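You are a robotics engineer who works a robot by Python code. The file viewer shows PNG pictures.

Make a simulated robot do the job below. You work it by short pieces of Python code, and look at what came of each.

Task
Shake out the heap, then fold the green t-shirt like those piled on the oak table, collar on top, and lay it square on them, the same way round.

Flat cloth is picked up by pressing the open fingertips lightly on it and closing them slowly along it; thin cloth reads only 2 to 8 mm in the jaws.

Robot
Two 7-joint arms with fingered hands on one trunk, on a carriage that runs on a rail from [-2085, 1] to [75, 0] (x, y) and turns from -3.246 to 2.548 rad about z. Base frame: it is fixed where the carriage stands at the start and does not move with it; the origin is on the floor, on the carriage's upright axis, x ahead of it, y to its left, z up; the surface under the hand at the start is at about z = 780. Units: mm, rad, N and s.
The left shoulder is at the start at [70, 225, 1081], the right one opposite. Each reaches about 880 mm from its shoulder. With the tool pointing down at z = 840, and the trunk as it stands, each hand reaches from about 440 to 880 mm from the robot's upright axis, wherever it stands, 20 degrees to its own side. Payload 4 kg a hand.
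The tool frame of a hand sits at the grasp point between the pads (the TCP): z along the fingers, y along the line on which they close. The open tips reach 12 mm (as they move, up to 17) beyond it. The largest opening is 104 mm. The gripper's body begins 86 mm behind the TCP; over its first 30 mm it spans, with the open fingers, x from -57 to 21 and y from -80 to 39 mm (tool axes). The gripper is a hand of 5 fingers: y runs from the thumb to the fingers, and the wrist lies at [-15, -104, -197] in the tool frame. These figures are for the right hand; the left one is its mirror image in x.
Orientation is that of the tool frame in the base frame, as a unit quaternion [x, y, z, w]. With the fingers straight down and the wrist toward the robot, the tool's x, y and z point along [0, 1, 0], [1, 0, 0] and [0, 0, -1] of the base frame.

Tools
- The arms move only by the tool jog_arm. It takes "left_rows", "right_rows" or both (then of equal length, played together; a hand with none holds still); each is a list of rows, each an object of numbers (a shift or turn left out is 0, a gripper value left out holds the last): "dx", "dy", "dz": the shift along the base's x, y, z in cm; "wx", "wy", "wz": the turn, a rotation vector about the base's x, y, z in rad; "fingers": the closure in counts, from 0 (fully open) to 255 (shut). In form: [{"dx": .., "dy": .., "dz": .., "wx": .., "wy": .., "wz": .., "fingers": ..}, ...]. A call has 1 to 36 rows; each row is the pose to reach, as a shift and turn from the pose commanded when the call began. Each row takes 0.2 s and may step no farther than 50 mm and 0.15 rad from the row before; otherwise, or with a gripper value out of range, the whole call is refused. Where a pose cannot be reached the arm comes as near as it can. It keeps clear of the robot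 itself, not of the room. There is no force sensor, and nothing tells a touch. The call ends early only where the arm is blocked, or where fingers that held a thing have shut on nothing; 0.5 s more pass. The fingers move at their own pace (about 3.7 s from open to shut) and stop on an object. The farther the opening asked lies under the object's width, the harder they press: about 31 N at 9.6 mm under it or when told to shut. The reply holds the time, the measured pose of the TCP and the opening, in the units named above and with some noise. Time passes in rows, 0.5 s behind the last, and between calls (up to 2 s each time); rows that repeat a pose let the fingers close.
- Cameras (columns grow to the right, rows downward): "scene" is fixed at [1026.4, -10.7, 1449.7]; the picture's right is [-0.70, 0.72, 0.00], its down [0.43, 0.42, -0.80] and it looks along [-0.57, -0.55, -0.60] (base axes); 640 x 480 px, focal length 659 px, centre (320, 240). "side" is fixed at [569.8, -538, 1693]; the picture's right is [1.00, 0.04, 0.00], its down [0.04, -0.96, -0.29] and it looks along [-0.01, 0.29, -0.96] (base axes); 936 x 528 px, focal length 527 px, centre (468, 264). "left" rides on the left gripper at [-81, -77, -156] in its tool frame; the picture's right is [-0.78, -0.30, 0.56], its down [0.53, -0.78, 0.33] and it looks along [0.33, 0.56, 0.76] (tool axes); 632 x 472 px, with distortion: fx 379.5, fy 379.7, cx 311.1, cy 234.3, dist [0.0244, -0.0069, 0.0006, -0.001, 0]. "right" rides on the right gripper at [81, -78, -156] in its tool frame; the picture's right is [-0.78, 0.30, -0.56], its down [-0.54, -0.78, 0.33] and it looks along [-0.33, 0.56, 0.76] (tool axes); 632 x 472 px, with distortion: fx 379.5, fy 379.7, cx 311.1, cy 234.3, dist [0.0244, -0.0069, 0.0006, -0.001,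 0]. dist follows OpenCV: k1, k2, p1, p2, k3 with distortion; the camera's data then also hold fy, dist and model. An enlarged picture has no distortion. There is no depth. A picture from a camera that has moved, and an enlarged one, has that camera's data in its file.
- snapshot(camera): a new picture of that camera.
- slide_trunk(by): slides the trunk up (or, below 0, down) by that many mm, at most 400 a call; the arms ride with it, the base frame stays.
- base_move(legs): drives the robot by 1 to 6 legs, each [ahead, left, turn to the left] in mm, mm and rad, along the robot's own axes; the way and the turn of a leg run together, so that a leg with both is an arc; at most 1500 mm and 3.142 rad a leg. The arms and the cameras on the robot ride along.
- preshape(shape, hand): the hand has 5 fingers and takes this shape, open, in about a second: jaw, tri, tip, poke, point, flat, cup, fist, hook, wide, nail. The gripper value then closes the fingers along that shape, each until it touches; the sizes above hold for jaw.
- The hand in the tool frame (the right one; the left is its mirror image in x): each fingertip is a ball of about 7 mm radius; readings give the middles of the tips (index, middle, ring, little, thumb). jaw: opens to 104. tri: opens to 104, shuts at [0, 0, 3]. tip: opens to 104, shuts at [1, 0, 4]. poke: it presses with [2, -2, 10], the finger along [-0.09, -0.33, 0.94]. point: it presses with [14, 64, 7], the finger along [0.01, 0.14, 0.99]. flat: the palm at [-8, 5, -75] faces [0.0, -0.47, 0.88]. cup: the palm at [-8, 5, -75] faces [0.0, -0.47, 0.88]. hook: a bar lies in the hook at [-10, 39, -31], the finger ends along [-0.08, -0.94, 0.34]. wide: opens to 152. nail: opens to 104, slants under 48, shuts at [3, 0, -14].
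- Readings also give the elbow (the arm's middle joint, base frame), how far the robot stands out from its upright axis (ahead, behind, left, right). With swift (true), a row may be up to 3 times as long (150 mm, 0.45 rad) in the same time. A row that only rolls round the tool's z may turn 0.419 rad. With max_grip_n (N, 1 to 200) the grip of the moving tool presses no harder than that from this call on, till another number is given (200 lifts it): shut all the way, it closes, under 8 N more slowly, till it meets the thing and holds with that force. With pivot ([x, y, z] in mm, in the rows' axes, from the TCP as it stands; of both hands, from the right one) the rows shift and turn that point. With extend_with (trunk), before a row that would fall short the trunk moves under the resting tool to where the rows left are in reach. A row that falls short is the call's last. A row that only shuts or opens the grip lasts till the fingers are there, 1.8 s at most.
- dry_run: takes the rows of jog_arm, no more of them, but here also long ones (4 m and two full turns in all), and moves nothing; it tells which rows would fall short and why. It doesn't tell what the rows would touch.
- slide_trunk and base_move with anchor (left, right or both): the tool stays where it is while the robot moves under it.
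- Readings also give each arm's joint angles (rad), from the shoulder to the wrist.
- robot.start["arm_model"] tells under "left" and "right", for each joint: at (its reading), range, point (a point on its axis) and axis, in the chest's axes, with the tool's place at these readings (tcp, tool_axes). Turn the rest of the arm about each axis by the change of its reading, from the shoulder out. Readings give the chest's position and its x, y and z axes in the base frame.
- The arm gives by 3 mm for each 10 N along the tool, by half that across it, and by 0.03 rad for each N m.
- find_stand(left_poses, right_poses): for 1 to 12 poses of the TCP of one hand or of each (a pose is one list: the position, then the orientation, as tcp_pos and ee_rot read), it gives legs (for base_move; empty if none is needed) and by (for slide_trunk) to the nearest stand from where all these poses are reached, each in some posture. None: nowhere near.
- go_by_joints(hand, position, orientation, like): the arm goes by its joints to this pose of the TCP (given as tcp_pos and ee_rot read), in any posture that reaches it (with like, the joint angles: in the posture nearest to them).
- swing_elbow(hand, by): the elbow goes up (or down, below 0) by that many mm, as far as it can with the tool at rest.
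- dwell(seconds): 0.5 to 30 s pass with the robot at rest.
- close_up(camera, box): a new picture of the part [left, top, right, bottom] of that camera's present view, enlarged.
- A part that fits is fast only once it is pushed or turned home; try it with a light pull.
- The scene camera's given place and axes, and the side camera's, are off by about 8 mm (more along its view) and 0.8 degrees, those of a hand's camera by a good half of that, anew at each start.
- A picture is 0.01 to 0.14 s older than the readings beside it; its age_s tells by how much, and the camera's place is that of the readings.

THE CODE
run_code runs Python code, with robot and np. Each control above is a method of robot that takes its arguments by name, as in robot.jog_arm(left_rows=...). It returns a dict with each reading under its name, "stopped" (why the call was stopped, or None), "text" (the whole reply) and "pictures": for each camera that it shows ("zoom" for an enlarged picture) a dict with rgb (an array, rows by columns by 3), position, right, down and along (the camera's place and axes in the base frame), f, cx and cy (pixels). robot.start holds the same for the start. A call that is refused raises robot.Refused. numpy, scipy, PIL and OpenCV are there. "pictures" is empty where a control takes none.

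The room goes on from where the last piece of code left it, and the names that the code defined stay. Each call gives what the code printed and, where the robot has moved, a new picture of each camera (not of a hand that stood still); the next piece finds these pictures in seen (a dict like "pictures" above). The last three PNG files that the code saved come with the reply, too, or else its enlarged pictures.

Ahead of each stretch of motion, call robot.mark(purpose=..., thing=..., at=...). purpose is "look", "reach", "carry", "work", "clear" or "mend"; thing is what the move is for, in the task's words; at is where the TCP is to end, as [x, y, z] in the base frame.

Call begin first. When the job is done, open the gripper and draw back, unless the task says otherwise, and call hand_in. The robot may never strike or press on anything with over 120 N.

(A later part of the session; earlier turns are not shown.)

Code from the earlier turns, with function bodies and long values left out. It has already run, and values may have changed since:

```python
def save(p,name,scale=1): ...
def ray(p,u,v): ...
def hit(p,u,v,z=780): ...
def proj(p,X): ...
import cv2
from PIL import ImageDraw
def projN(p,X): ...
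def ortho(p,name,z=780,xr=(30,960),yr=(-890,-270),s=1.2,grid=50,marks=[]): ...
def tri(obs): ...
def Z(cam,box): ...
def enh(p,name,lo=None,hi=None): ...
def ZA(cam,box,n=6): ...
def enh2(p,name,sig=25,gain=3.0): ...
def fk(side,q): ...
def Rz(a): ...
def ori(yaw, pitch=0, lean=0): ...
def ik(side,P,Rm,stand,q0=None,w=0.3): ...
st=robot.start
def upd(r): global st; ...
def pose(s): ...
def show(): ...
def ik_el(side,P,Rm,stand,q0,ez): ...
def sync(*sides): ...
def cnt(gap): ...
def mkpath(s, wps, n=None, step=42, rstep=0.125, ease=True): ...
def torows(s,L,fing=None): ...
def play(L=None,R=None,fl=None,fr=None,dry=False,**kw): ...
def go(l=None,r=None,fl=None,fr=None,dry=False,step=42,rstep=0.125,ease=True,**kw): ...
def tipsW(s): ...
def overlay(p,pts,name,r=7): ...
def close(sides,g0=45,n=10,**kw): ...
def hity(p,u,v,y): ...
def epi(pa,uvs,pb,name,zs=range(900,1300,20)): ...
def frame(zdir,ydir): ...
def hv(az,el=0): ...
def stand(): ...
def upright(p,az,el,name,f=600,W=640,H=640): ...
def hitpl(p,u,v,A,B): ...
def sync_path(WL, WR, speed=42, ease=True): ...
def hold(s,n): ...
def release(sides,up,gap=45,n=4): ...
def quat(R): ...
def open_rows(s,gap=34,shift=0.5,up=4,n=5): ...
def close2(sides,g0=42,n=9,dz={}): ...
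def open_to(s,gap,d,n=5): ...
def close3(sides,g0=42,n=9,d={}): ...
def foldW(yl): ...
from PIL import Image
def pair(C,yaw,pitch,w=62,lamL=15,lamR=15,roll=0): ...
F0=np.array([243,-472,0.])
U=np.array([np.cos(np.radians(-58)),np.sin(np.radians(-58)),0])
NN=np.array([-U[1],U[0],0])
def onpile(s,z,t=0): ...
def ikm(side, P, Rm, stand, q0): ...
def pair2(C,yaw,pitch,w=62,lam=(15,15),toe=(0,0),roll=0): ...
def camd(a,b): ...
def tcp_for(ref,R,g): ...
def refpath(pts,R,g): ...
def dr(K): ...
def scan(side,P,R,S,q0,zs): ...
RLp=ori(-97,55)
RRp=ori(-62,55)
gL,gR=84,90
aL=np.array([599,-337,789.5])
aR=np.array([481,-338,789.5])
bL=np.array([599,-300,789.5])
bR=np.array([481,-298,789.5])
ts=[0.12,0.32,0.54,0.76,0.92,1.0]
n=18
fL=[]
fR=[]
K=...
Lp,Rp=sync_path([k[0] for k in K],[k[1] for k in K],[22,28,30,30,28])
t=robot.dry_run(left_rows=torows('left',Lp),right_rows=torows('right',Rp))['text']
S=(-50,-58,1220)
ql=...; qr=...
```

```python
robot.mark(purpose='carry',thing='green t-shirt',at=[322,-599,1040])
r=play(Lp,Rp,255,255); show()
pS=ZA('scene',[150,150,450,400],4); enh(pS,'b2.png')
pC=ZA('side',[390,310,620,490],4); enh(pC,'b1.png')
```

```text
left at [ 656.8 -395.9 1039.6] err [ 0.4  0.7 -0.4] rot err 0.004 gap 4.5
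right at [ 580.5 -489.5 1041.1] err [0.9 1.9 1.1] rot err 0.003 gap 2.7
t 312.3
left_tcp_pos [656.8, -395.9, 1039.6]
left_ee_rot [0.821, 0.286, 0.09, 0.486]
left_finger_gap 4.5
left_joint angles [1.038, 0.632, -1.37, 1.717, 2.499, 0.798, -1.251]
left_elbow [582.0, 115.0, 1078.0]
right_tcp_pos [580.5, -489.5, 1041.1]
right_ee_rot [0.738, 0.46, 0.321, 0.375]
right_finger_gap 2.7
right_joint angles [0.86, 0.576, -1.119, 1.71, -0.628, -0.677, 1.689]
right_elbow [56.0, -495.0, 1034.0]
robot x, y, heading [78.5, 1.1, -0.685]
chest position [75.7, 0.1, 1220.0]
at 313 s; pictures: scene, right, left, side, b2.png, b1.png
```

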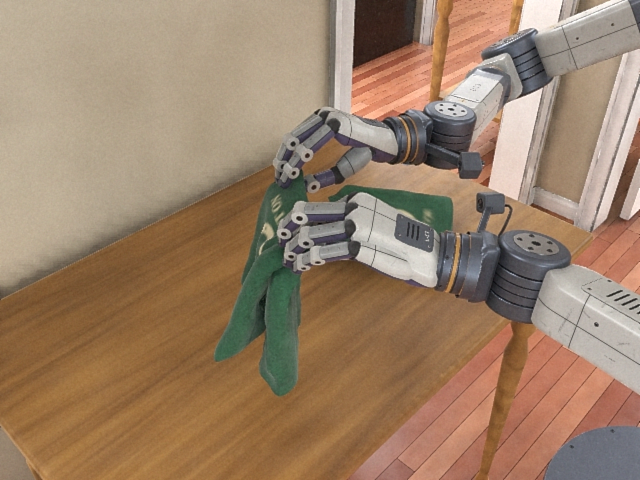

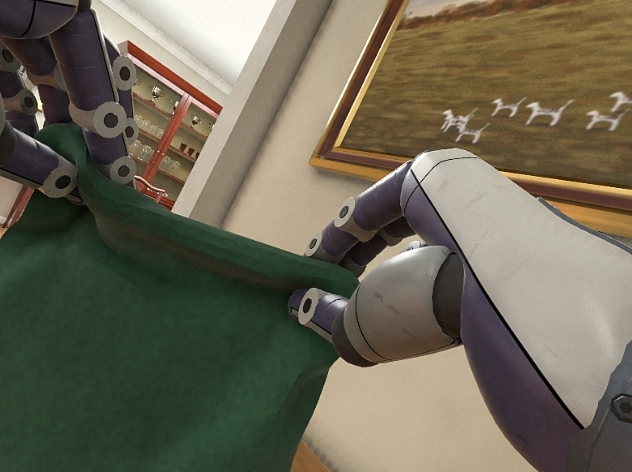

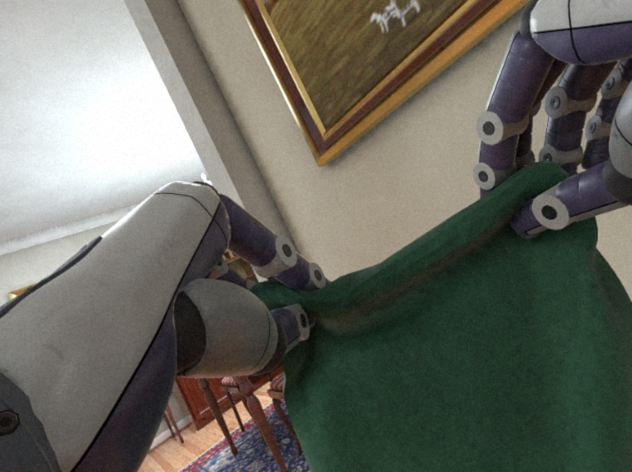

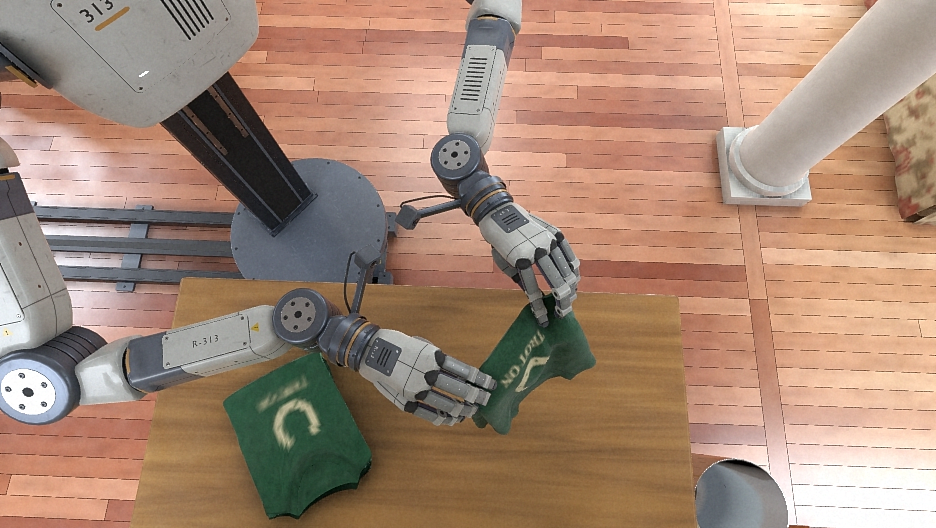

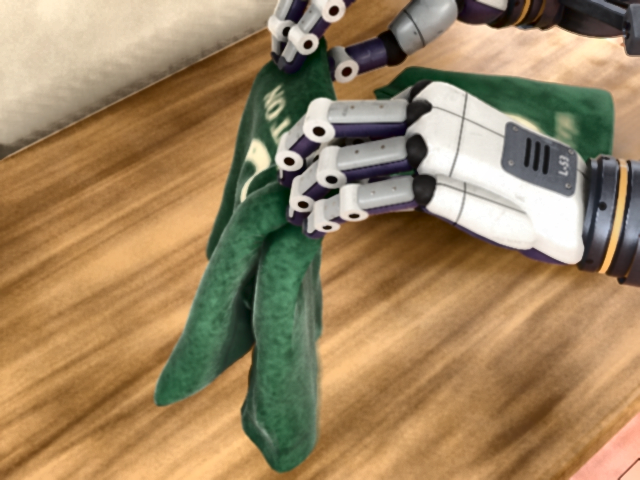

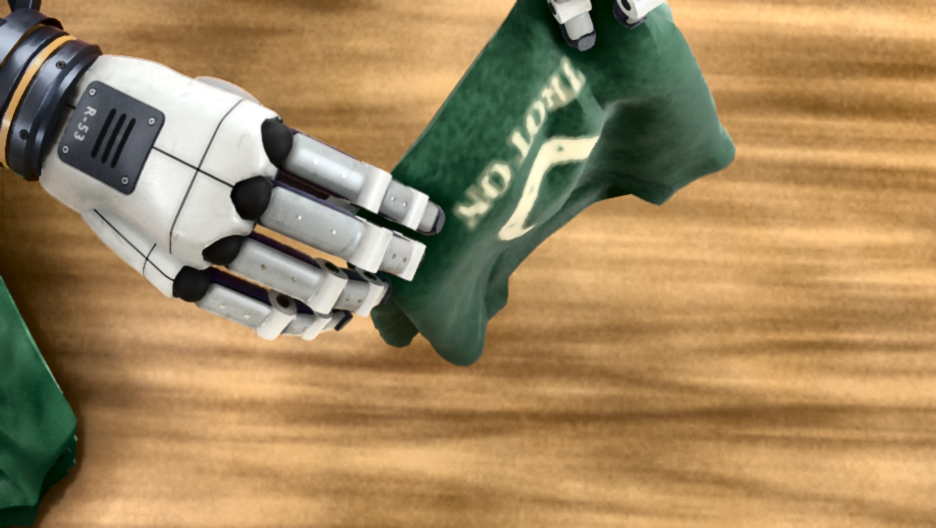

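```python
C0=(pose('left')[0]+pose('right')[0])/2; u0=np.array([np.cos(np.radians(-39)),np.sin(np.radians(-39)),0]); n0=np.array([-u0[1],u0[0],0])
def rel(P): d=np.array(P)-C0; return np.round([d@u0,d@n0,d[2]])
P,e=tri([(pS,160,402),(pC,735,155)]); print('left shoulder',P,e,rel(P))
P,e=tri([(pS,209,258),(pC,463,365)]); print('right shoulder',P,e,rel(P))
for z in (850,860,870,880): print('hem L',z,rel(hit(pS,280,468,z)),rel(hit(pS,243,420,z)),rel(hit(pS,315,440,z)),'neck L',rel(hit(pC,660,203,z)),'neck R',rel(hit(pC,507,300,z)),'hem R',rel(hit(pC,398,347,z)))
```

```text
left shoulder [ 751.3 -440.3  909.2] [4.2, 4.2] [ 102.   85. -131.]
right shoulder [ 621.7 -548.3  871.5] [1.2, 1.2] [  69.  -80. -169.]
hem L 850 [  31.   92. -190.] [  52.   52. -190.] [   9.   73. -190.] neck L [  97.   53. -190.] neck R [  68.  -39. -190.] hem R [  40.  -95. -190.]
hem L 860 [  32.  101. -180.] [  52.   61. -180.] [   9.   82. -180.] neck L [  96.   51. -180.] neck R [  67.  -40. -180.] hem R [  40.  -95. -180.]
hem L 870 [  32.  109. -170.] [  51.   70. -170.] [  10.   90. -170.] neck L [  96.   49. -170.] neck R [  67.  -41. -170.] hem R [  40.  -95. -170.]
hem L 880 [  32.  117. -160.] [  51.   79. -160.] [  10.   99. -160.] neck L [  95.   47. -160.] neck R [  66.  -42. -160.] hem R [  39.  -95. -160.]
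at 313 s; pictures: none, as the robot has not moved
```

```python
x0,_,h0=st['robot x, y, heading']; dx=-50-x0
r=robot.base_move(legs=[[dx*np.cos(h0),-dx*np.sin(h0),0],[0,0,np.radians(-57.7)-h0]]); upd(r); print(r['stopped']); sync(); show()
pC=ZA('side',[190,330,420,528],5); enh(pC,'b1.png')
pS=ZA('scene',[240,70,480,290],4); enh(pS,'b2.png')
T=list(tipsW('left'))+list(tipsW('right')); print(np.round(T))
ortho(pC,'b3.png',z=1045,xr=(220,440),yr=(-680,-500),s=4,grid=20,marks=T)
```

```text
None
t 315.9
left_tcp_pos [373.2, -560.7, 1039.7]
left_ee_rot [0.856, 0.149, 0.01, 0.495]
left_finger_gap 4.5
left_joint angles [1.038, 0.632, -1.37, 1.716, 2.498, 0.796, -1.251]
left_elbow [464.0, -53.0, 1078.0]
right_tcp_pos [271.0, -625.7, 1040.0]
right_ee_rot [0.803, 0.334, 0.256, 0.422]
right_finger_gap 2.7
right_joint angles [0.859, 0.576, -1.119, 1.709, -0.63, -0.679, 1.693]
right_elbow [-228.0, -463.0, 1034.0]
robot x, y, heading [-53.0, -5.0, -1.013]
chest position [-51.0, 0.1, 1220.0]
[[ 369. -572. 1047.]
 [ 390. -571. 1059.]
 [ 403. -561. 1046.]
 [ 415. -544. 1052.]
 [ 380. -560. 1041.]
 [ 283. -628. 1049.]
 [ 270. -639. 1045.]
 [ 255. -648. 1038.]
 [ 238. -653. 1044.]
 [ 271. -622. 1034.]]
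at 318 s; pictures: scene, right, left, side, b1.png, b2.png, b3.png
```

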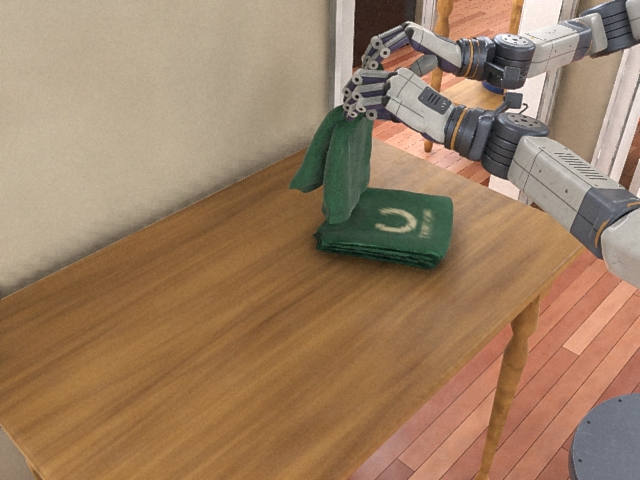

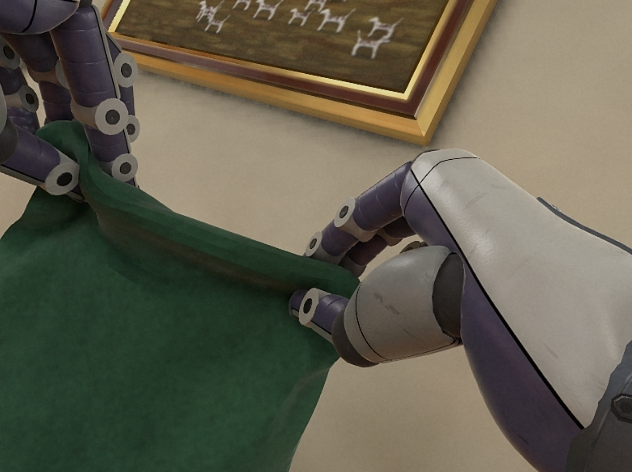

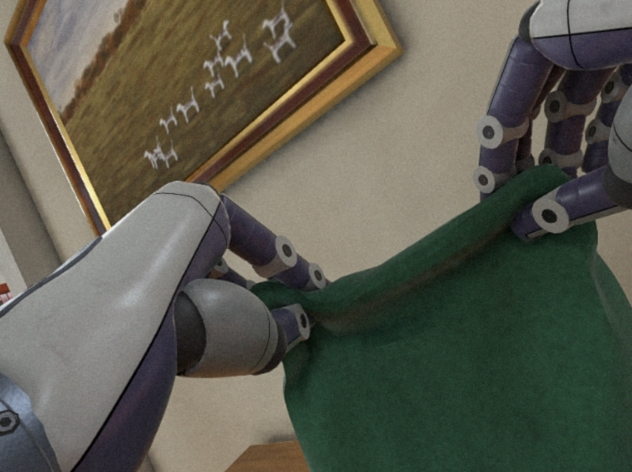

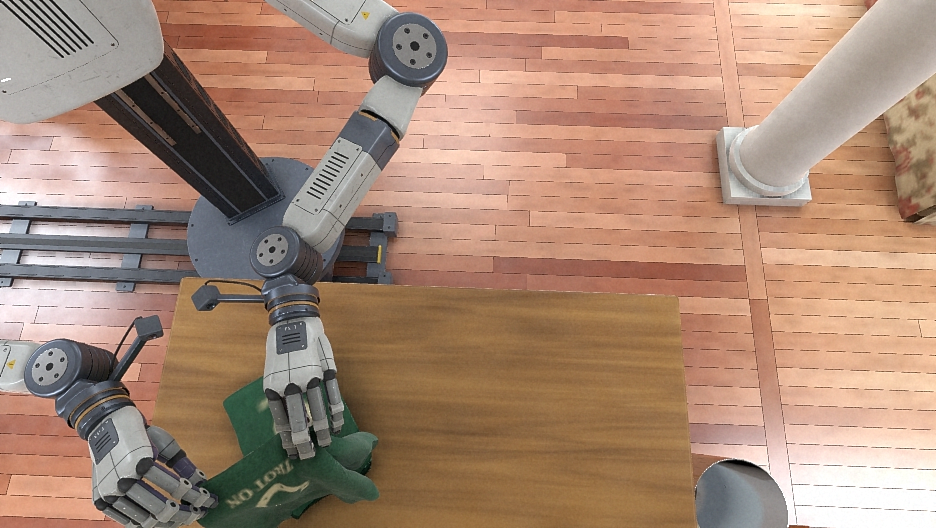

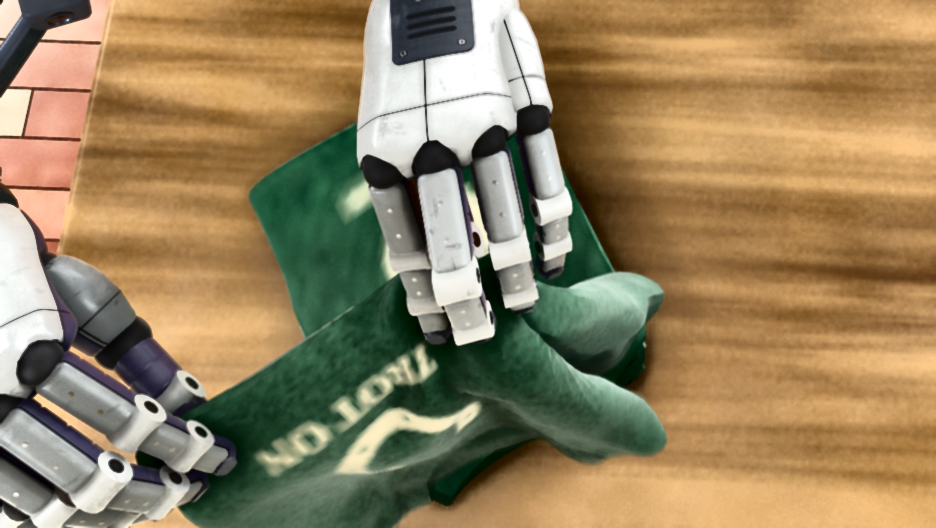

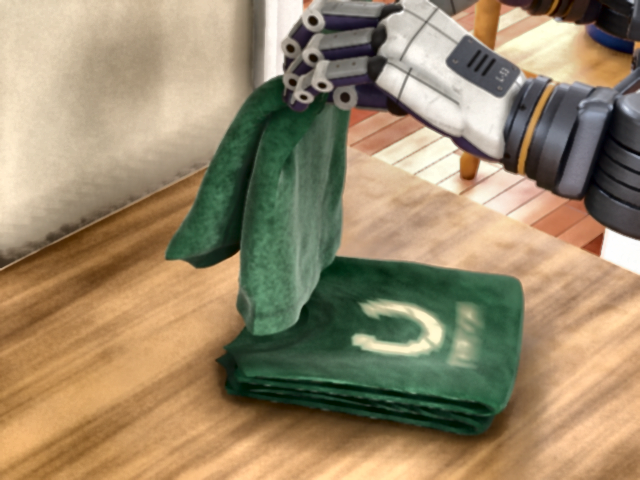

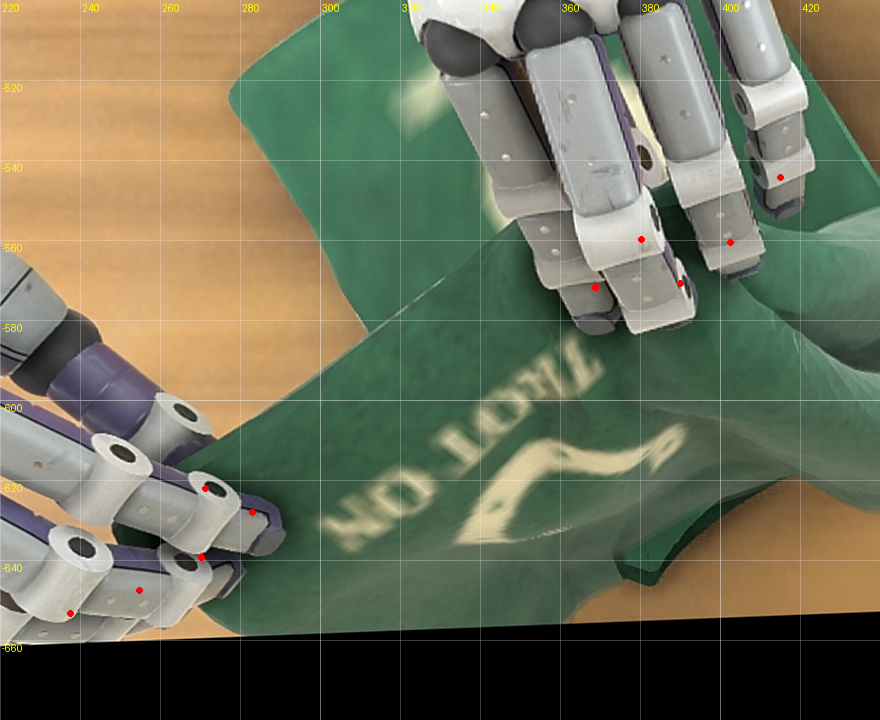

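```python
def sp(P): d=np.array(P)-F0; return np.round([d@U,d@NN,P[2]],1)
print('pair',sp((pose('left')[0]+pose('right')[0])/2))
P,e=tri([(pS,255,335),(pC,662,292)]); print('hem L',sp(P),e)
P,e=tri([(pS,168,258),(pC,665,440)]); print('shoulder L',sp(P),e)
P,e=tri([(pS,198,268),(pC,592,463)]); print('neck L',sp(P),e)
for z in (855,865,875): print(z,'hem R',sp(hit(pS,335,258,z)),'hem mid',sp(hit(pS,303,305,z)))
path=[(166,992),(158,978),(132,960),(95,930),(60,893),(34,860),(16,834)]
K=[pair2(onpile(s,z),-57.7,p,w=61,lam=(14,14),toe=(5,5)) for (s,z),p in zip(path,[57,57,56,56,55,55,55])]
print(dr(K+[pair2(onpile(-50,850),-57.7,55,w=61,lam=(14,14),toe=(5,5))]))
S=stand(); ql,qr=st['left_joint angles'],st['right_joint angles']
for A,B in K:
    a=ik('left',*A,S,ql); b=ik('right',*B,S,qr); ql,qr=a[0],b[0]; print('L',*a,'R',*b)
for s_,(p,R) in zip(('left','right'),K[-1]): print(np.round(p+np.array(st[s_+'_fingertips'])@R.T), np.round(p+R@np.array([15 if s_=='left' else -15,-104,-197])))
```

```text
pair [ 144.7    2.9 1039.8]
hem L [179.  115.1 867.8] [1.3, 1.3]
shoulder L [246.6  89.4 905.7] [1.5, 1.5]
neck L [237.4  42.7 868.8] [2.3, 2.3]
855 hem R [141.2 -14.2 855. ] hem mid [154.3  53.2 855. ]
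865 hem R [139.2   1.3 865. ] hem mid [152.1  67.6 865. ]
875 hem R [137.2  16.9 875. ] hem mid [149.9  82.  875. ]
([73, 73, 73, 73, 73, 73, 73, 73], 'every row is in reach')
L [ 0.99  0.57 -1.38  1.55  2.37  0.73 -1.13] 0.0 [ 450.  -65. 1059.] R [ 0.81  0.52 -1.1   1.55 -0.78 -0.59  1.81] 0.0 [-215. -451. 1016.]
L [ 0.96  0.57 -1.38  1.56  2.33  0.74 -1.11] 0.0 [ 448.  -60. 1053.] R [ 0.77  0.52 -1.1   1.55 -0.84 -0.59  1.84] 0.0 [-219. -445. 1008.]
L [ 0.91  0.6  -1.4   1.63  2.32  0.79 -1.12] 0.0 [ 449.  -46. 1044.] R [ 0.72  0.55 -1.11  1.62 -0.85 -0.63  1.84] 0.0 [-234. -436.  999.]
L [ 0.83  0.62 -1.42  1.69  2.23  0.86 -1.09] 0.0 [ 445.  -26. 1028.] R [ 0.62  0.57 -1.12  1.68 -0.96 -0.68  1.9 ] 0.0 [-254. -419.  984.]
L [ 0.75  0.64 -1.45  1.71  2.14  0.91 -1.05] 0.0 [ 438.   -9. 1013.] R [ 0.53  0.59 -1.15  1.71 -1.07 -0.72  1.96] 0.0 [-271. -402.  971.]
L [ 0.68  0.63 -1.48  1.69  2.04  0.95 -0.99] 0.0 [429.   3. 999.] R [ 0.46  0.59 -1.18  1.69 -1.2  -0.76  2.06] 0.0 [-280. -387.  961.]
L [ 0.63  0.62 -1.51  1.66  1.97  0.99 -0.94] 0.0 [421.  10. 988.] R [ 0.42  0.59 -1.21  1.66 -1.29 -0.79  2.14] 0.0 [-284. -377.  955.]
[[ 299. -465.  841.]
 [ 320. -464.  852.]
 [ 333. -453.  840.]
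 [ 345. -437.  846.]
 [ 310. -452.  835.]] [ 261. -235.  856.]
[[ 212. -521.  843.]
 [ 199. -532.  838.]
 [ 184. -540.  832.]
 [ 167. -546.  838.]
 [ 200. -514.  828.]] [  21. -386.  856.]
at 318 s; pictures: scene, side
```

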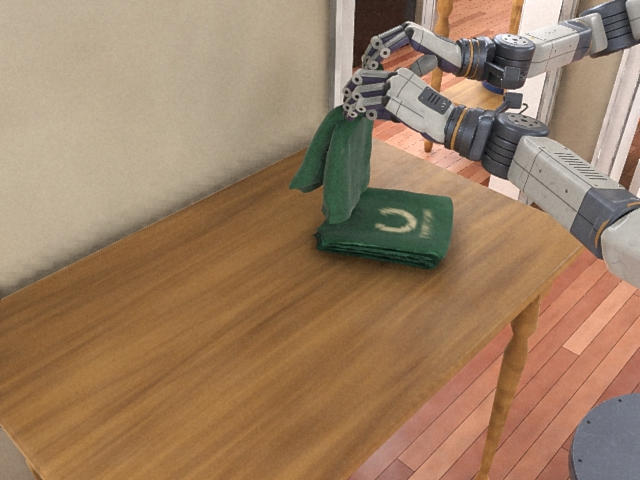

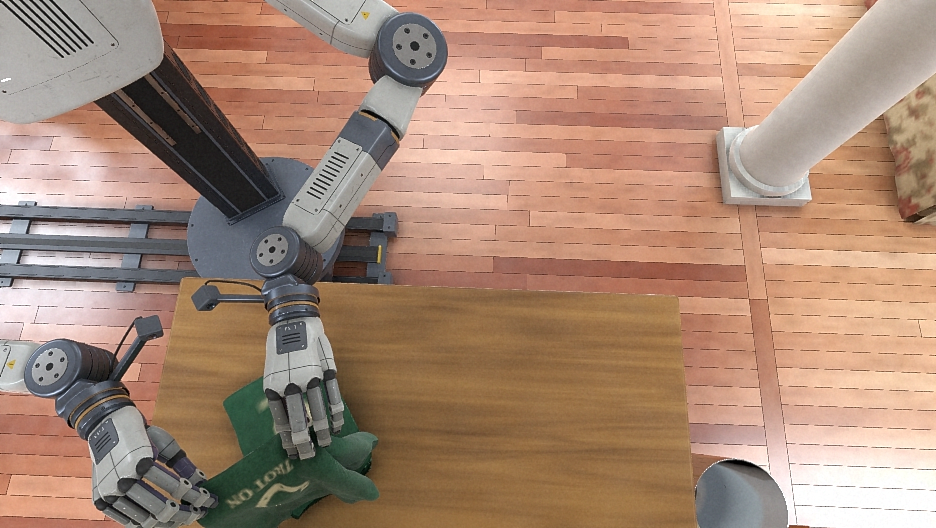

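```python
def PK(s,z,t,p): return pair2(onpile(s,z,t),-57.7,p,w=61,lam=(14,14),toe=(5,5))
K=[PK(180,1012,-4,58),PK(177,992,-6,58),PK(146,976,-6,58),PK(108,950,-5,57)]
Lp,Rp=sync_path([k[0] for k in K],[k[1] for k in K],[24,16,18,20])
t=robot.dry_run(left_rows=torows('left',Lp),right_rows=torows('right',Rp))['text']; print(t.split('\n')[0],len(Lp))
if t.startswith('every row'):
    robot.mark(purpose='carry',thing='green t-shirt',at=[float(x) for x in onpile(15,832)])
    r=play(Lp,Rp,255,255); show()
    pC=ZA('side',[190,330,420,528],5); enh(pC,'b1.png')
    pS=ZA('scene',[260,110,480,290],4); enh(pS,'b2.png')
```

```text
every row is in reach 9
left at [ 346.2 -534.6  950. ] err [-1.4 -1.   0. ] rot err 0.004 gap 4.5
right at [ 243.5 -599.   950.1] err [-0.9 -0.2  0.1] rot err 0.003 gap 2.7
t 319.9
left_tcp_pos [346.2, -534.6, 950.0]
left_ee_rot [0.861, 0.151, 0.007, 0.485]
left_finger_gap 4.5
left_joint angles [0.845, 0.602, -1.379, 1.679, 2.258, 0.831, -1.131]
left_elbow [442.0, -34.0, 1030.0]
right_tcp_pos [243.5, -599.0, 950.1]
right_ee_rot [0.807, 0.334, 0.254, 0.415]
right_finger_gap 2.7
right_joint angles [0.632, 0.572, -1.079, 1.682, -0.937, -0.642, 1.868]
right_elbow [-253.0, -423.0, 987.0]
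robot x, y, heading [-53.1, -5.0, -1.013]
chest position [-52.0, -0.4, 1220.2]
at 320 s; pictures: scene, right, left, side, b1.png, b2.png
```

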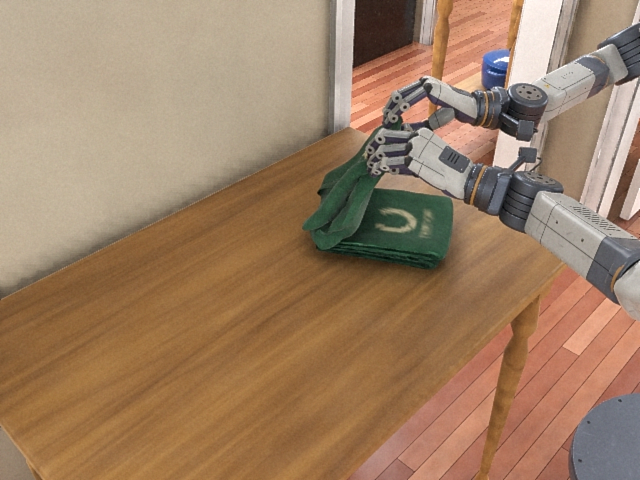

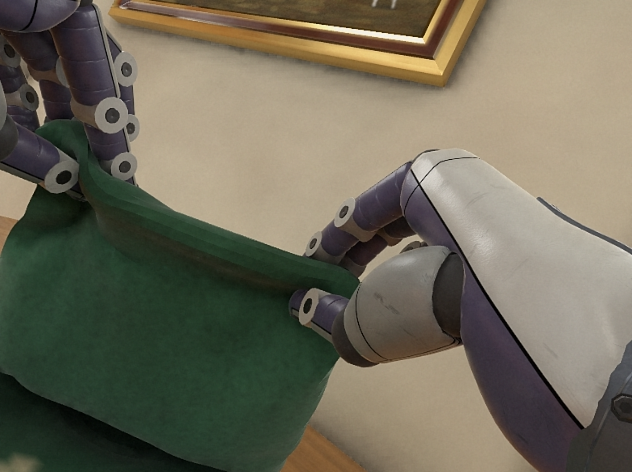

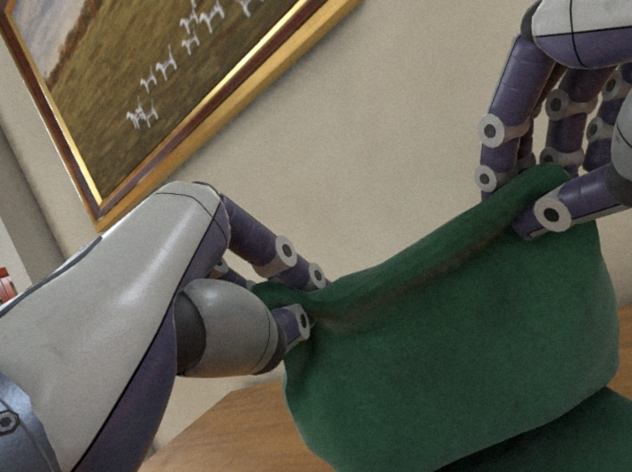

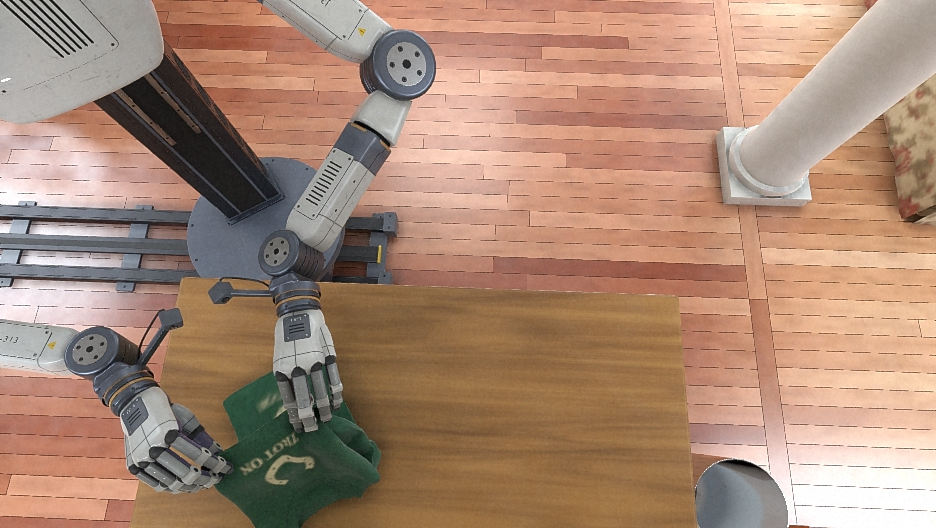

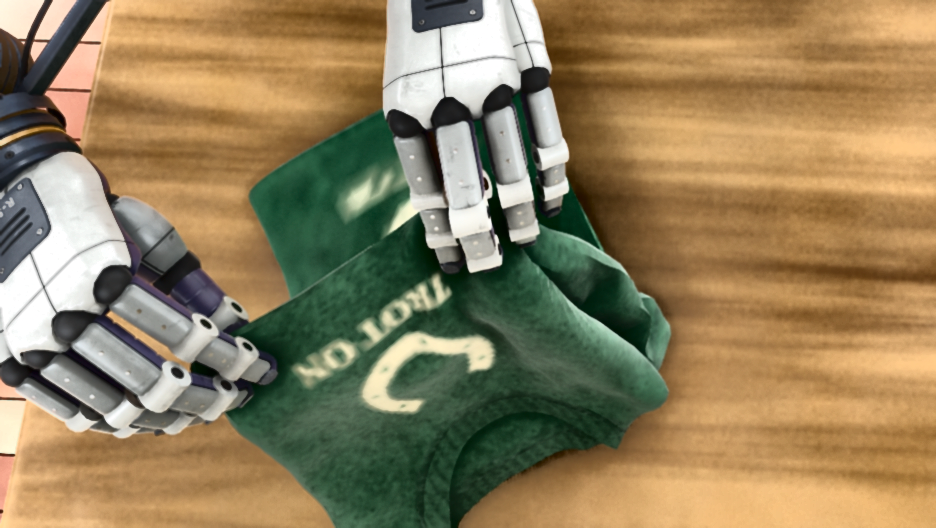

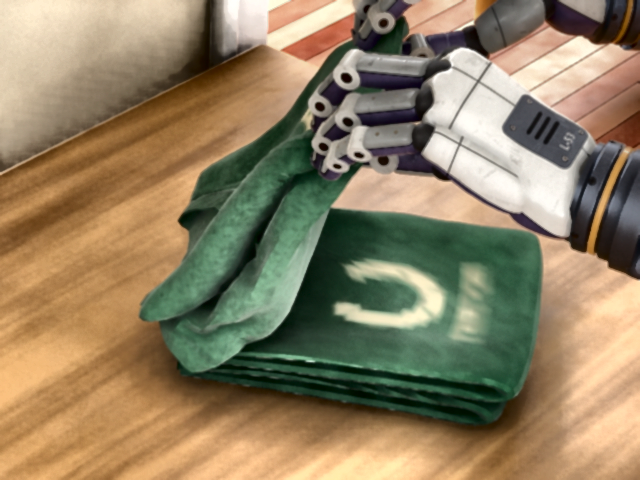

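```python
K=[PK(68,912,-4,56),PK(37,868,-2,56),PK(17,836,-1,56)]
Lp,Rp=sync_path([k[0] for k in K],[k[1] for k in K],[22,22,16])
t=robot.dry_run(left_rows=torows('left',Lp),right_rows=torows('right',Rp))['text']; print(t.split('\n')[0],len(Lp))
def ortho_pile(p,name,z,sr=(-70,270),tr=(-150,150),k=3):
    Wd=int((tr[1]-tr[0])*k);H=int((sr[1]-sr[0])*k)
    T_,S_=np.meshgrid(tr[0]+(np.arange(Wd)+.5)/k,sr[0]+(np.arange(H)+.5)/k)
    P=F0+S_[...,None]*U+T_[...,None]*NN+np.array([0,0,z]); u,v=projN(p,P)
    im=Image.fromarray(cv2.remap(p['rgb'].astype(np.uint8),(u-.5).astype(np.float32),(v-.5).astype(np.float32),cv2.INTER_CUBIC)); d=ImageDraw.Draw(im,'RGBA')
    for t in range(-140,141,20): d.line([((t-tr[0])*k,0),((t-tr[0])*k,H)],fill=(255,255,255,45)); d.text(((t-tr[0])*k+2,2),str(t),fill=(255,255,0,255))
    for s in range(-60,261,20): d.line([(0,(s-sr[0])*k),(Wd,(s-sr[0])*k)],fill=(255,255,255,45)); d.text((2,(s-sr[0])*k+2),str(s),fill=(255,255,0,255))
    pts=[(167,-519),(242,-466),(316,-430),(419,-587),(400,-629),(357,-643),(315,-681),(268,-683),(167,-519)]
    q=[sp((*a,0)) for a in pts]; d.line([((a[1]-tr[0])*k,(a[0]-sr[0])*k) for a in q],fill=(255,60,60,255),width=1)
    im.save(name)
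if t.startswith('every row'):
    r=play(Lp,Rp,255,255); show()
    pC=ZA('side',[190,310,420,528],5); ortho_pile(pC,'b1.png',828)
    pS=ZA('scene',[280,130,500,300],4); enh(pS,'b2.png')
```

```text
every row is in reach 9
left at [ 301.7 -455.1  836.7] err [-1.  -0.7  0.7] rot err 0.007 gap 4.5
right at [ 199.1 -519.8  836.4] err [-0.5 -0.3  0.4] rot err 0.004 gap 2.7
t 322.6
left_tcp_pos [301.7, -455.1, 836.7]
left_ee_rot [0.864, 0.152, 0.008, 0.48]
left_finger_gap 4.5
left_joint angles [0.625, 0.609, -1.499, 1.649, 1.943, 0.993, -0.93]
left_elbow [418.0, 9.0, 986.0]
right_tcp_pos [199.1, -519.8, 836.4]
right_ee_rot [0.811, 0.336, 0.251, 0.408]
right_finger_gap 2.7
right_joint angles [0.374, 0.569, -1.14, 1.649, -1.358, -0.75, 2.147]
right_elbow [-287.0, -366.0, 947.0]
robot x, y, heading [-53.0, -5.0, -1.013]
chest position [-51.9, -0.2, 1220.2]
at 329 s; pictures: scene, right, left, side, b1.png, b2.png
```

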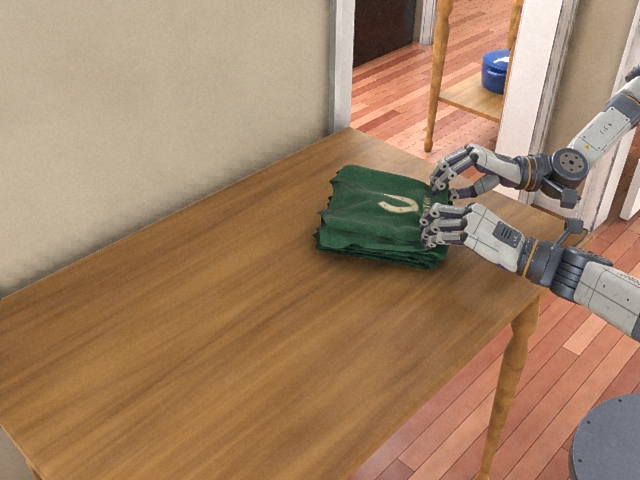

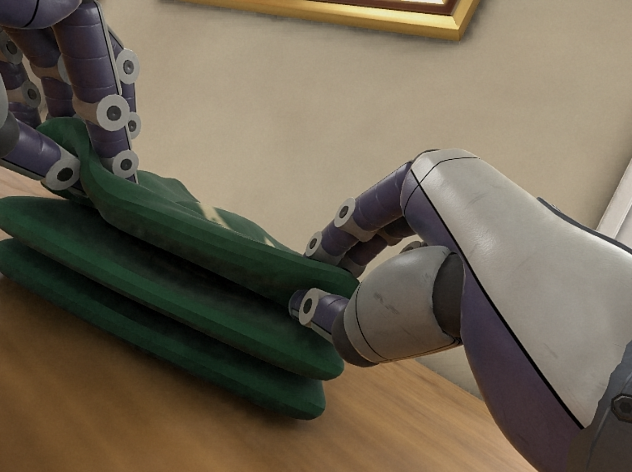

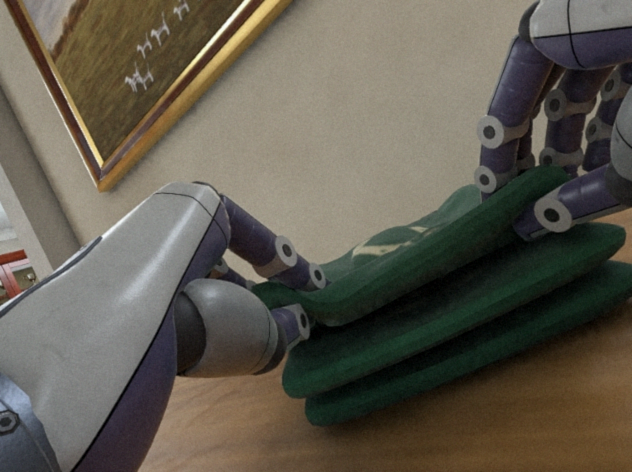

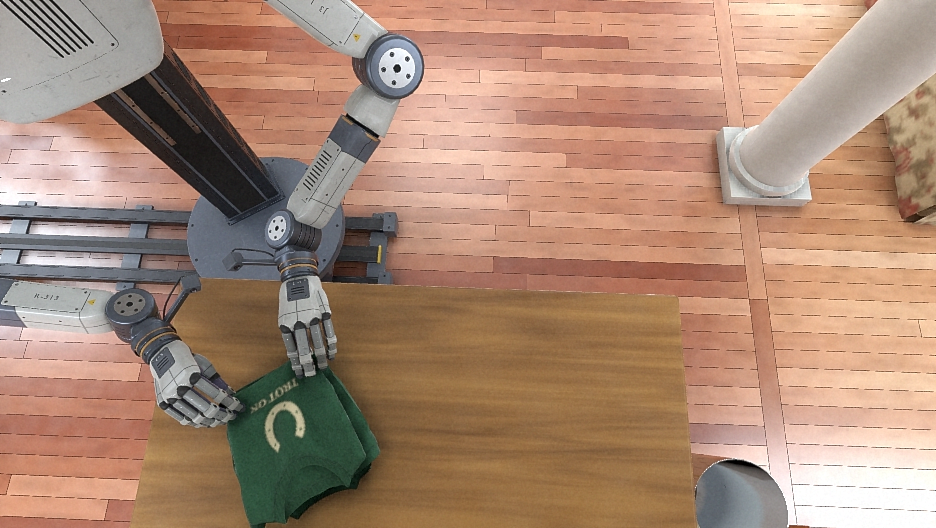

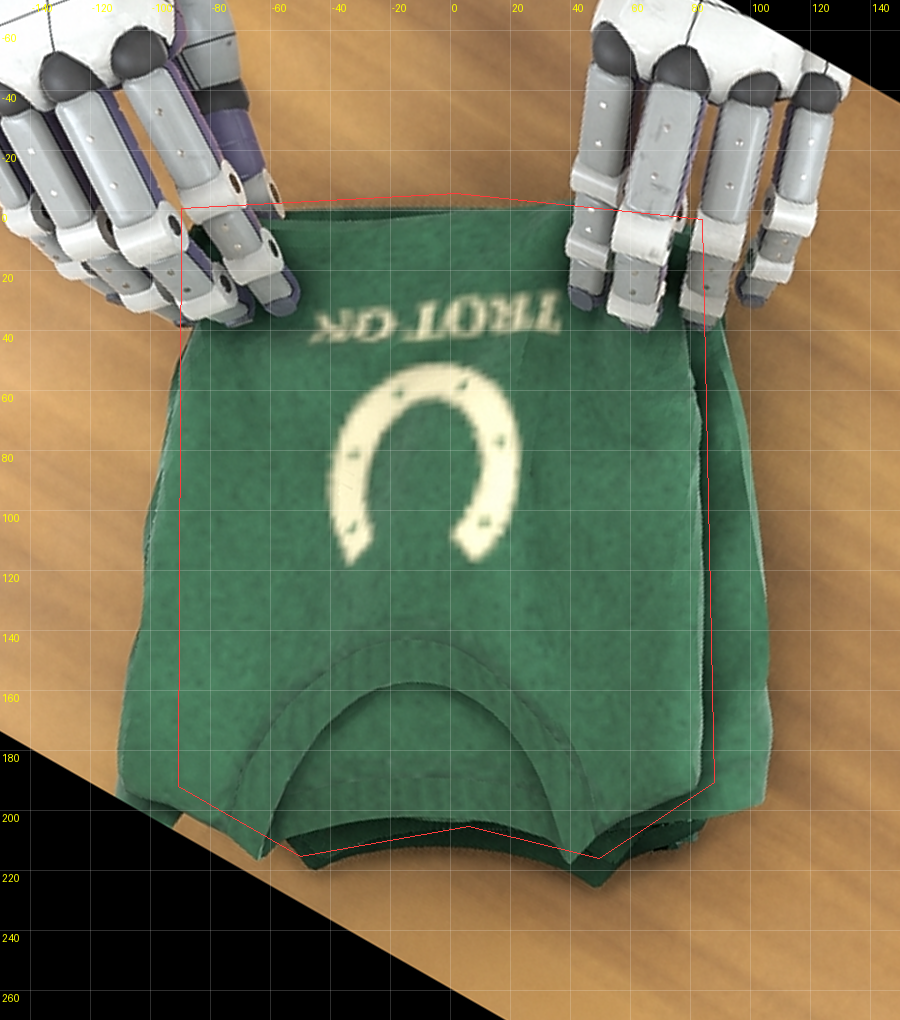

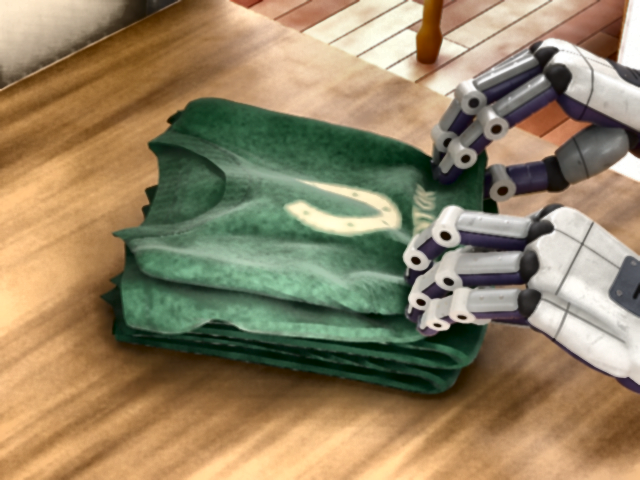

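```python
def s2px(s,t,z=828):
    u,v=projN(pC,onpile(s,z,t)[None]); return float(u[0]),float(v[0])
for n,a,b in [('neck L',(217,40),(114,236)),('neck R',(216,-63),(150,143)),('shoulder L',(192,83),(140,268)),('shoulder R',(192,-108),(192,100)),('hem L',(197,104),(128,328)),('shoe L',(116,9),(289,207)),('pile neck L',(225,49),(101,298))]:
    P,e=tri([(pC,*s2px(*a)),(pS,*b)]); print(n,sp(P),e)
pl=ZA('left',[270,150,632,440],4); pr=ZA('right',[0,130,380,430],4)
enh(pl,'b1.png'); enh(pr,'b2.png')
print(np.array([sp(t) for t in tipsW('left')]),np.array([sp(t) for t in tipsW('right')]))
```

```text
neck L [215.8  40.  829.5] [1.3, 1.3]
neck R [214.9 -62.4 830.6] [1.2, 1.2]
shoulder L [191.2  85.2 842.2] [1.4, 1.4]
shoulder R [ 193.6 -102.2  841.5] [1.0, 1.0]
hem L [194.9 100.9 811.2] [1.6, 1.6]
shoe L [117.4  13.7 846.3] [1.0, 1.0]
pile neck L [223.8  38.5 782.2] [0.9, 0.9]
[[ 23.6  47.9 842.4]
 [ 35.   67.6 855. ]
 [ 32.4  83.7 842.8]
 [ 25.6 102.9 849.4]
 [ 20.   65.2 838. ]] [[  25.9  -53.9  844.1]
 [  28.7  -70.3  840.9]
 [  27.2  -87.9  834.4]
 [  23.3 -105.5  840.9]
 [  14.3  -60.4  830.6]]
at 332 s; pictures: b1.png, b2.png
```

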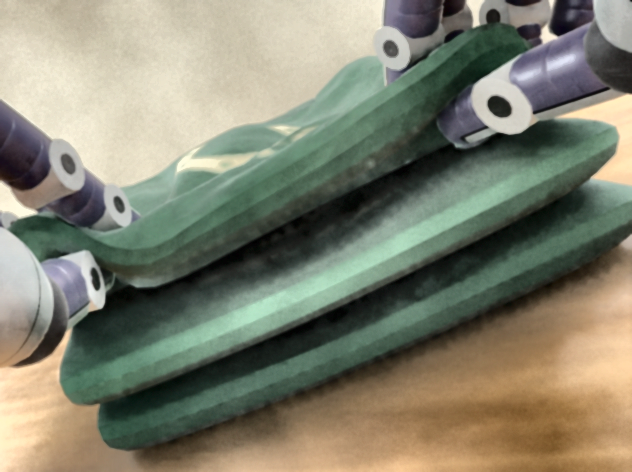

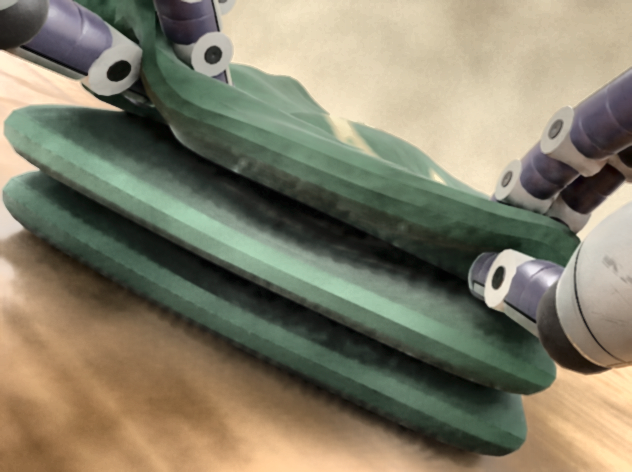

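```python
robot.mark(purpose='clear',thing='green t-shirt',at=[float(x) for x in onpile(-45,875)])
A,B=PK(15,832,-2,56); Lp=[A];Rp=[B];f=[255]
g1=34; n=7
for i in range(1,n+1):
    g=g1*i/n
    Lp.append((A[0]+A[1]@np.array([0,g/2,0]),A[1])); Rp.append((B[0]+B[1]@np.array([0,g/2,0]),B[1])); f.append(cnt(g))
a,b=Lp[-1],Rp[-1]
for d,z in [(4,0),(16,0),(32,0),(48,2),(60,12),(66,30)]:
    Lp.append((a[0]-d*U+[0,0,z],a[1])); Rp.append((b[0]-d*U+[0,0,z],b[1])); f.append(cnt(g1))
t=robot.dry_run(left_rows=torows('left',Lp),right_rows=torows('right',Rp))['text']; print(t.split('\n')[0],len(Lp))
if t.startswith('every row'):
    r=play(Lp,Rp,f,f); show()
    pC=ZA('side',[190,310,420,528],5); ortho_pile(pC,'b1.png',830)
    pS=ZA('scene',[280,130,500,300],4); enh(pS,'b2.png')
```

```text
every row is in reach 14
left at [ 269.6 -405.9  876.1] err [-0.6 -0.2  0. ] rot err 0.005 gap 33.0
right at [ 167.1 -470.3  875.4] err [-1.4 -0.3 -0.7] rot err 0.003 gap 35.7
t 335.2
left_tcp_pos [269.6, -405.9, 876.1]
left_ee_rot [0.865, 0.153, 0.007, 0.477]
left_finger_gap 33.0
left_joint angles [0.576, 0.703, -1.506, 1.923, 1.998, 1.087, -1.108]
left_elbow [429.0, 41.0, 992.0]
right_tcp_pos [167.1, -470.3, 875.4]
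right_ee_rot [0.812, 0.336, 0.251, 0.407]
right_finger_gap 35.7
right_joint angles [0.293, 0.67, -1.152, 1.923, -1.253, -0.843, 1.957]
right_elbow [-326.0, -358.0, 956.0]
robot x, y, heading [-53.0, -5.0, -1.013]
chest position [-51.9, -0.4, 1219.6]
at 335 s; pictures: scene, right, left, side, b1.png, b2.png
```

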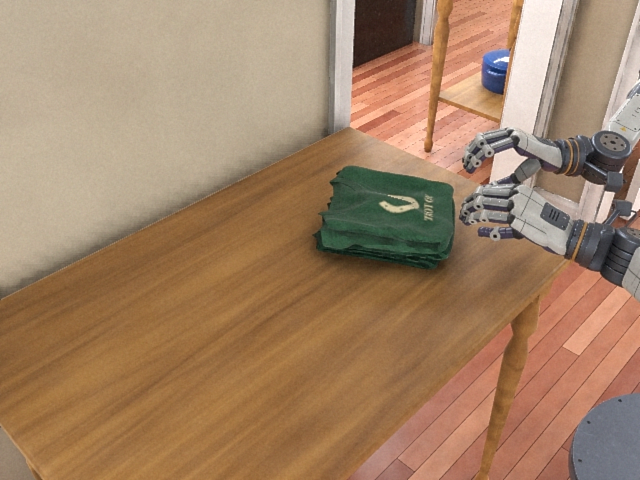

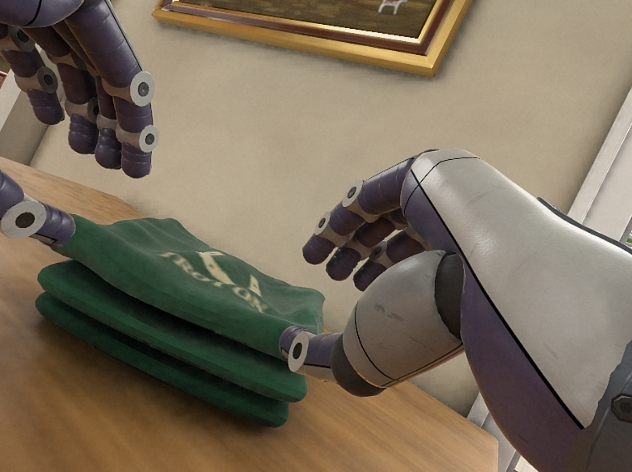

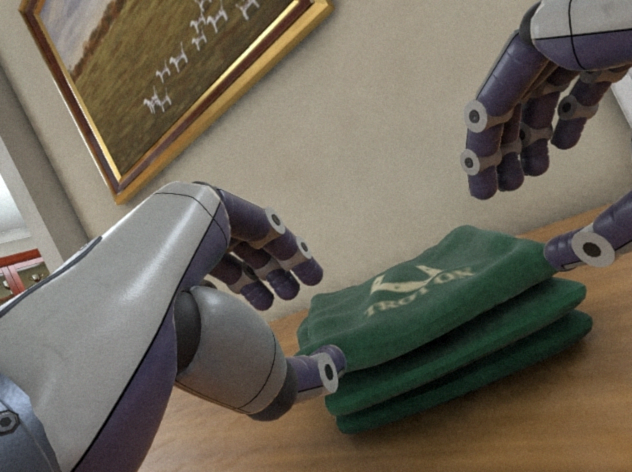

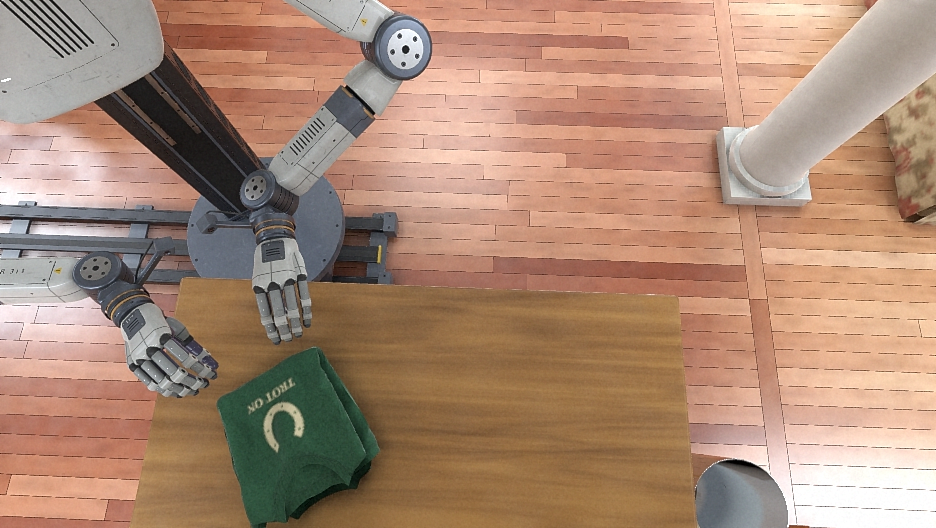

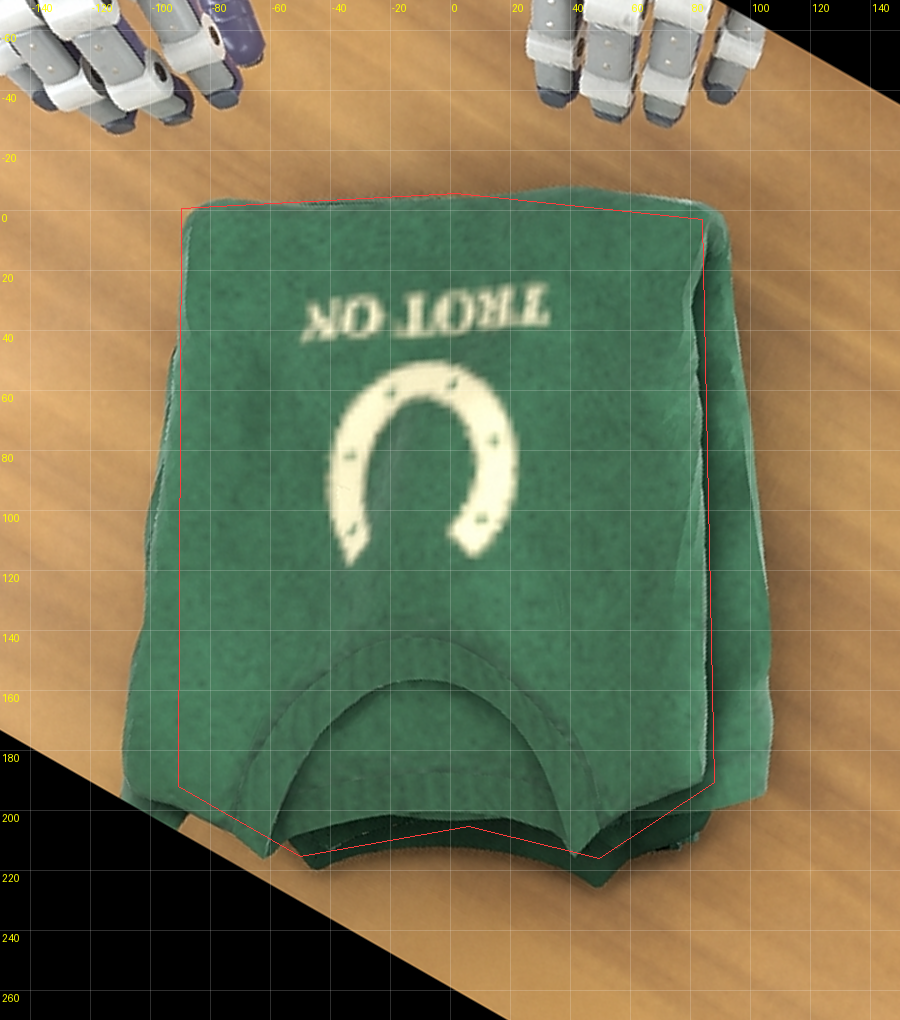

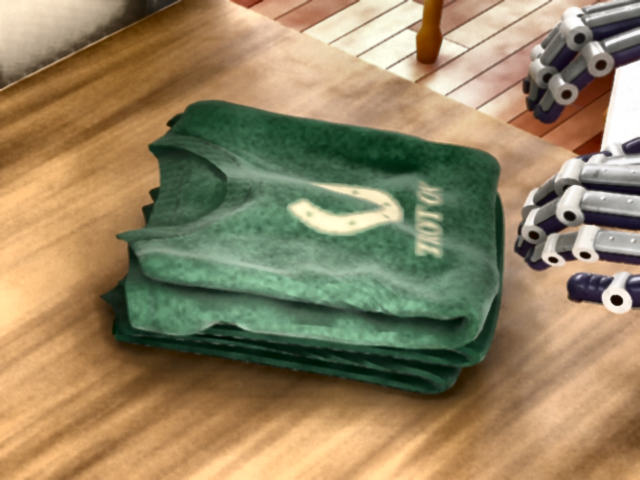

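```python
pl=ZA('left',[280,200,600,440],4); pr=ZA('right',[25,200,345,440],4)
enh(pl,'b1.png'); enh(pr,'b2.png')
for n,a,b,c in [('shoulder R',(192,-107),(192,100),None),('shoulder L',(191,85),(140,268),None),('hem L',(195,105),(128,328),None),('neck L',(215,42),(117,236),None),('neck R',(216,-61),(150,143),None),('shoe L',(116,8),(291,207),None),('shoe R',(118,-33),(312,183),None)]:
    P,e=tri([(pC,*s2px(*a,830)),(pS,*b)]); print(n,sp(P),e)
print('hem R (scene, z 812)',sp(hit(pS,168,121,812)))
```

```text
shoulder R [ 193.5 -101.9  841.6] [1.0, 1.0]
shoulder L [190.5  87.2 843.7] [1.1, 1.1]
hem L [193.7 102.  812.4] [0.6, 0.6]
neck L [213.6  41.8 831.1] [1.4, 1.4]
neck R [214.8 -60.9 831.6] [1.3, 1.3]
shoe L [116.7  11.7 845.1] [1.2, 1.2]
shoe R [113.4 -33.6 832.4] [5.0, 5.0]
hem R (scene, z 812) [ 213.3 -121.1  812. ]
at 335 s; pictures: b1.png, b2.png
```

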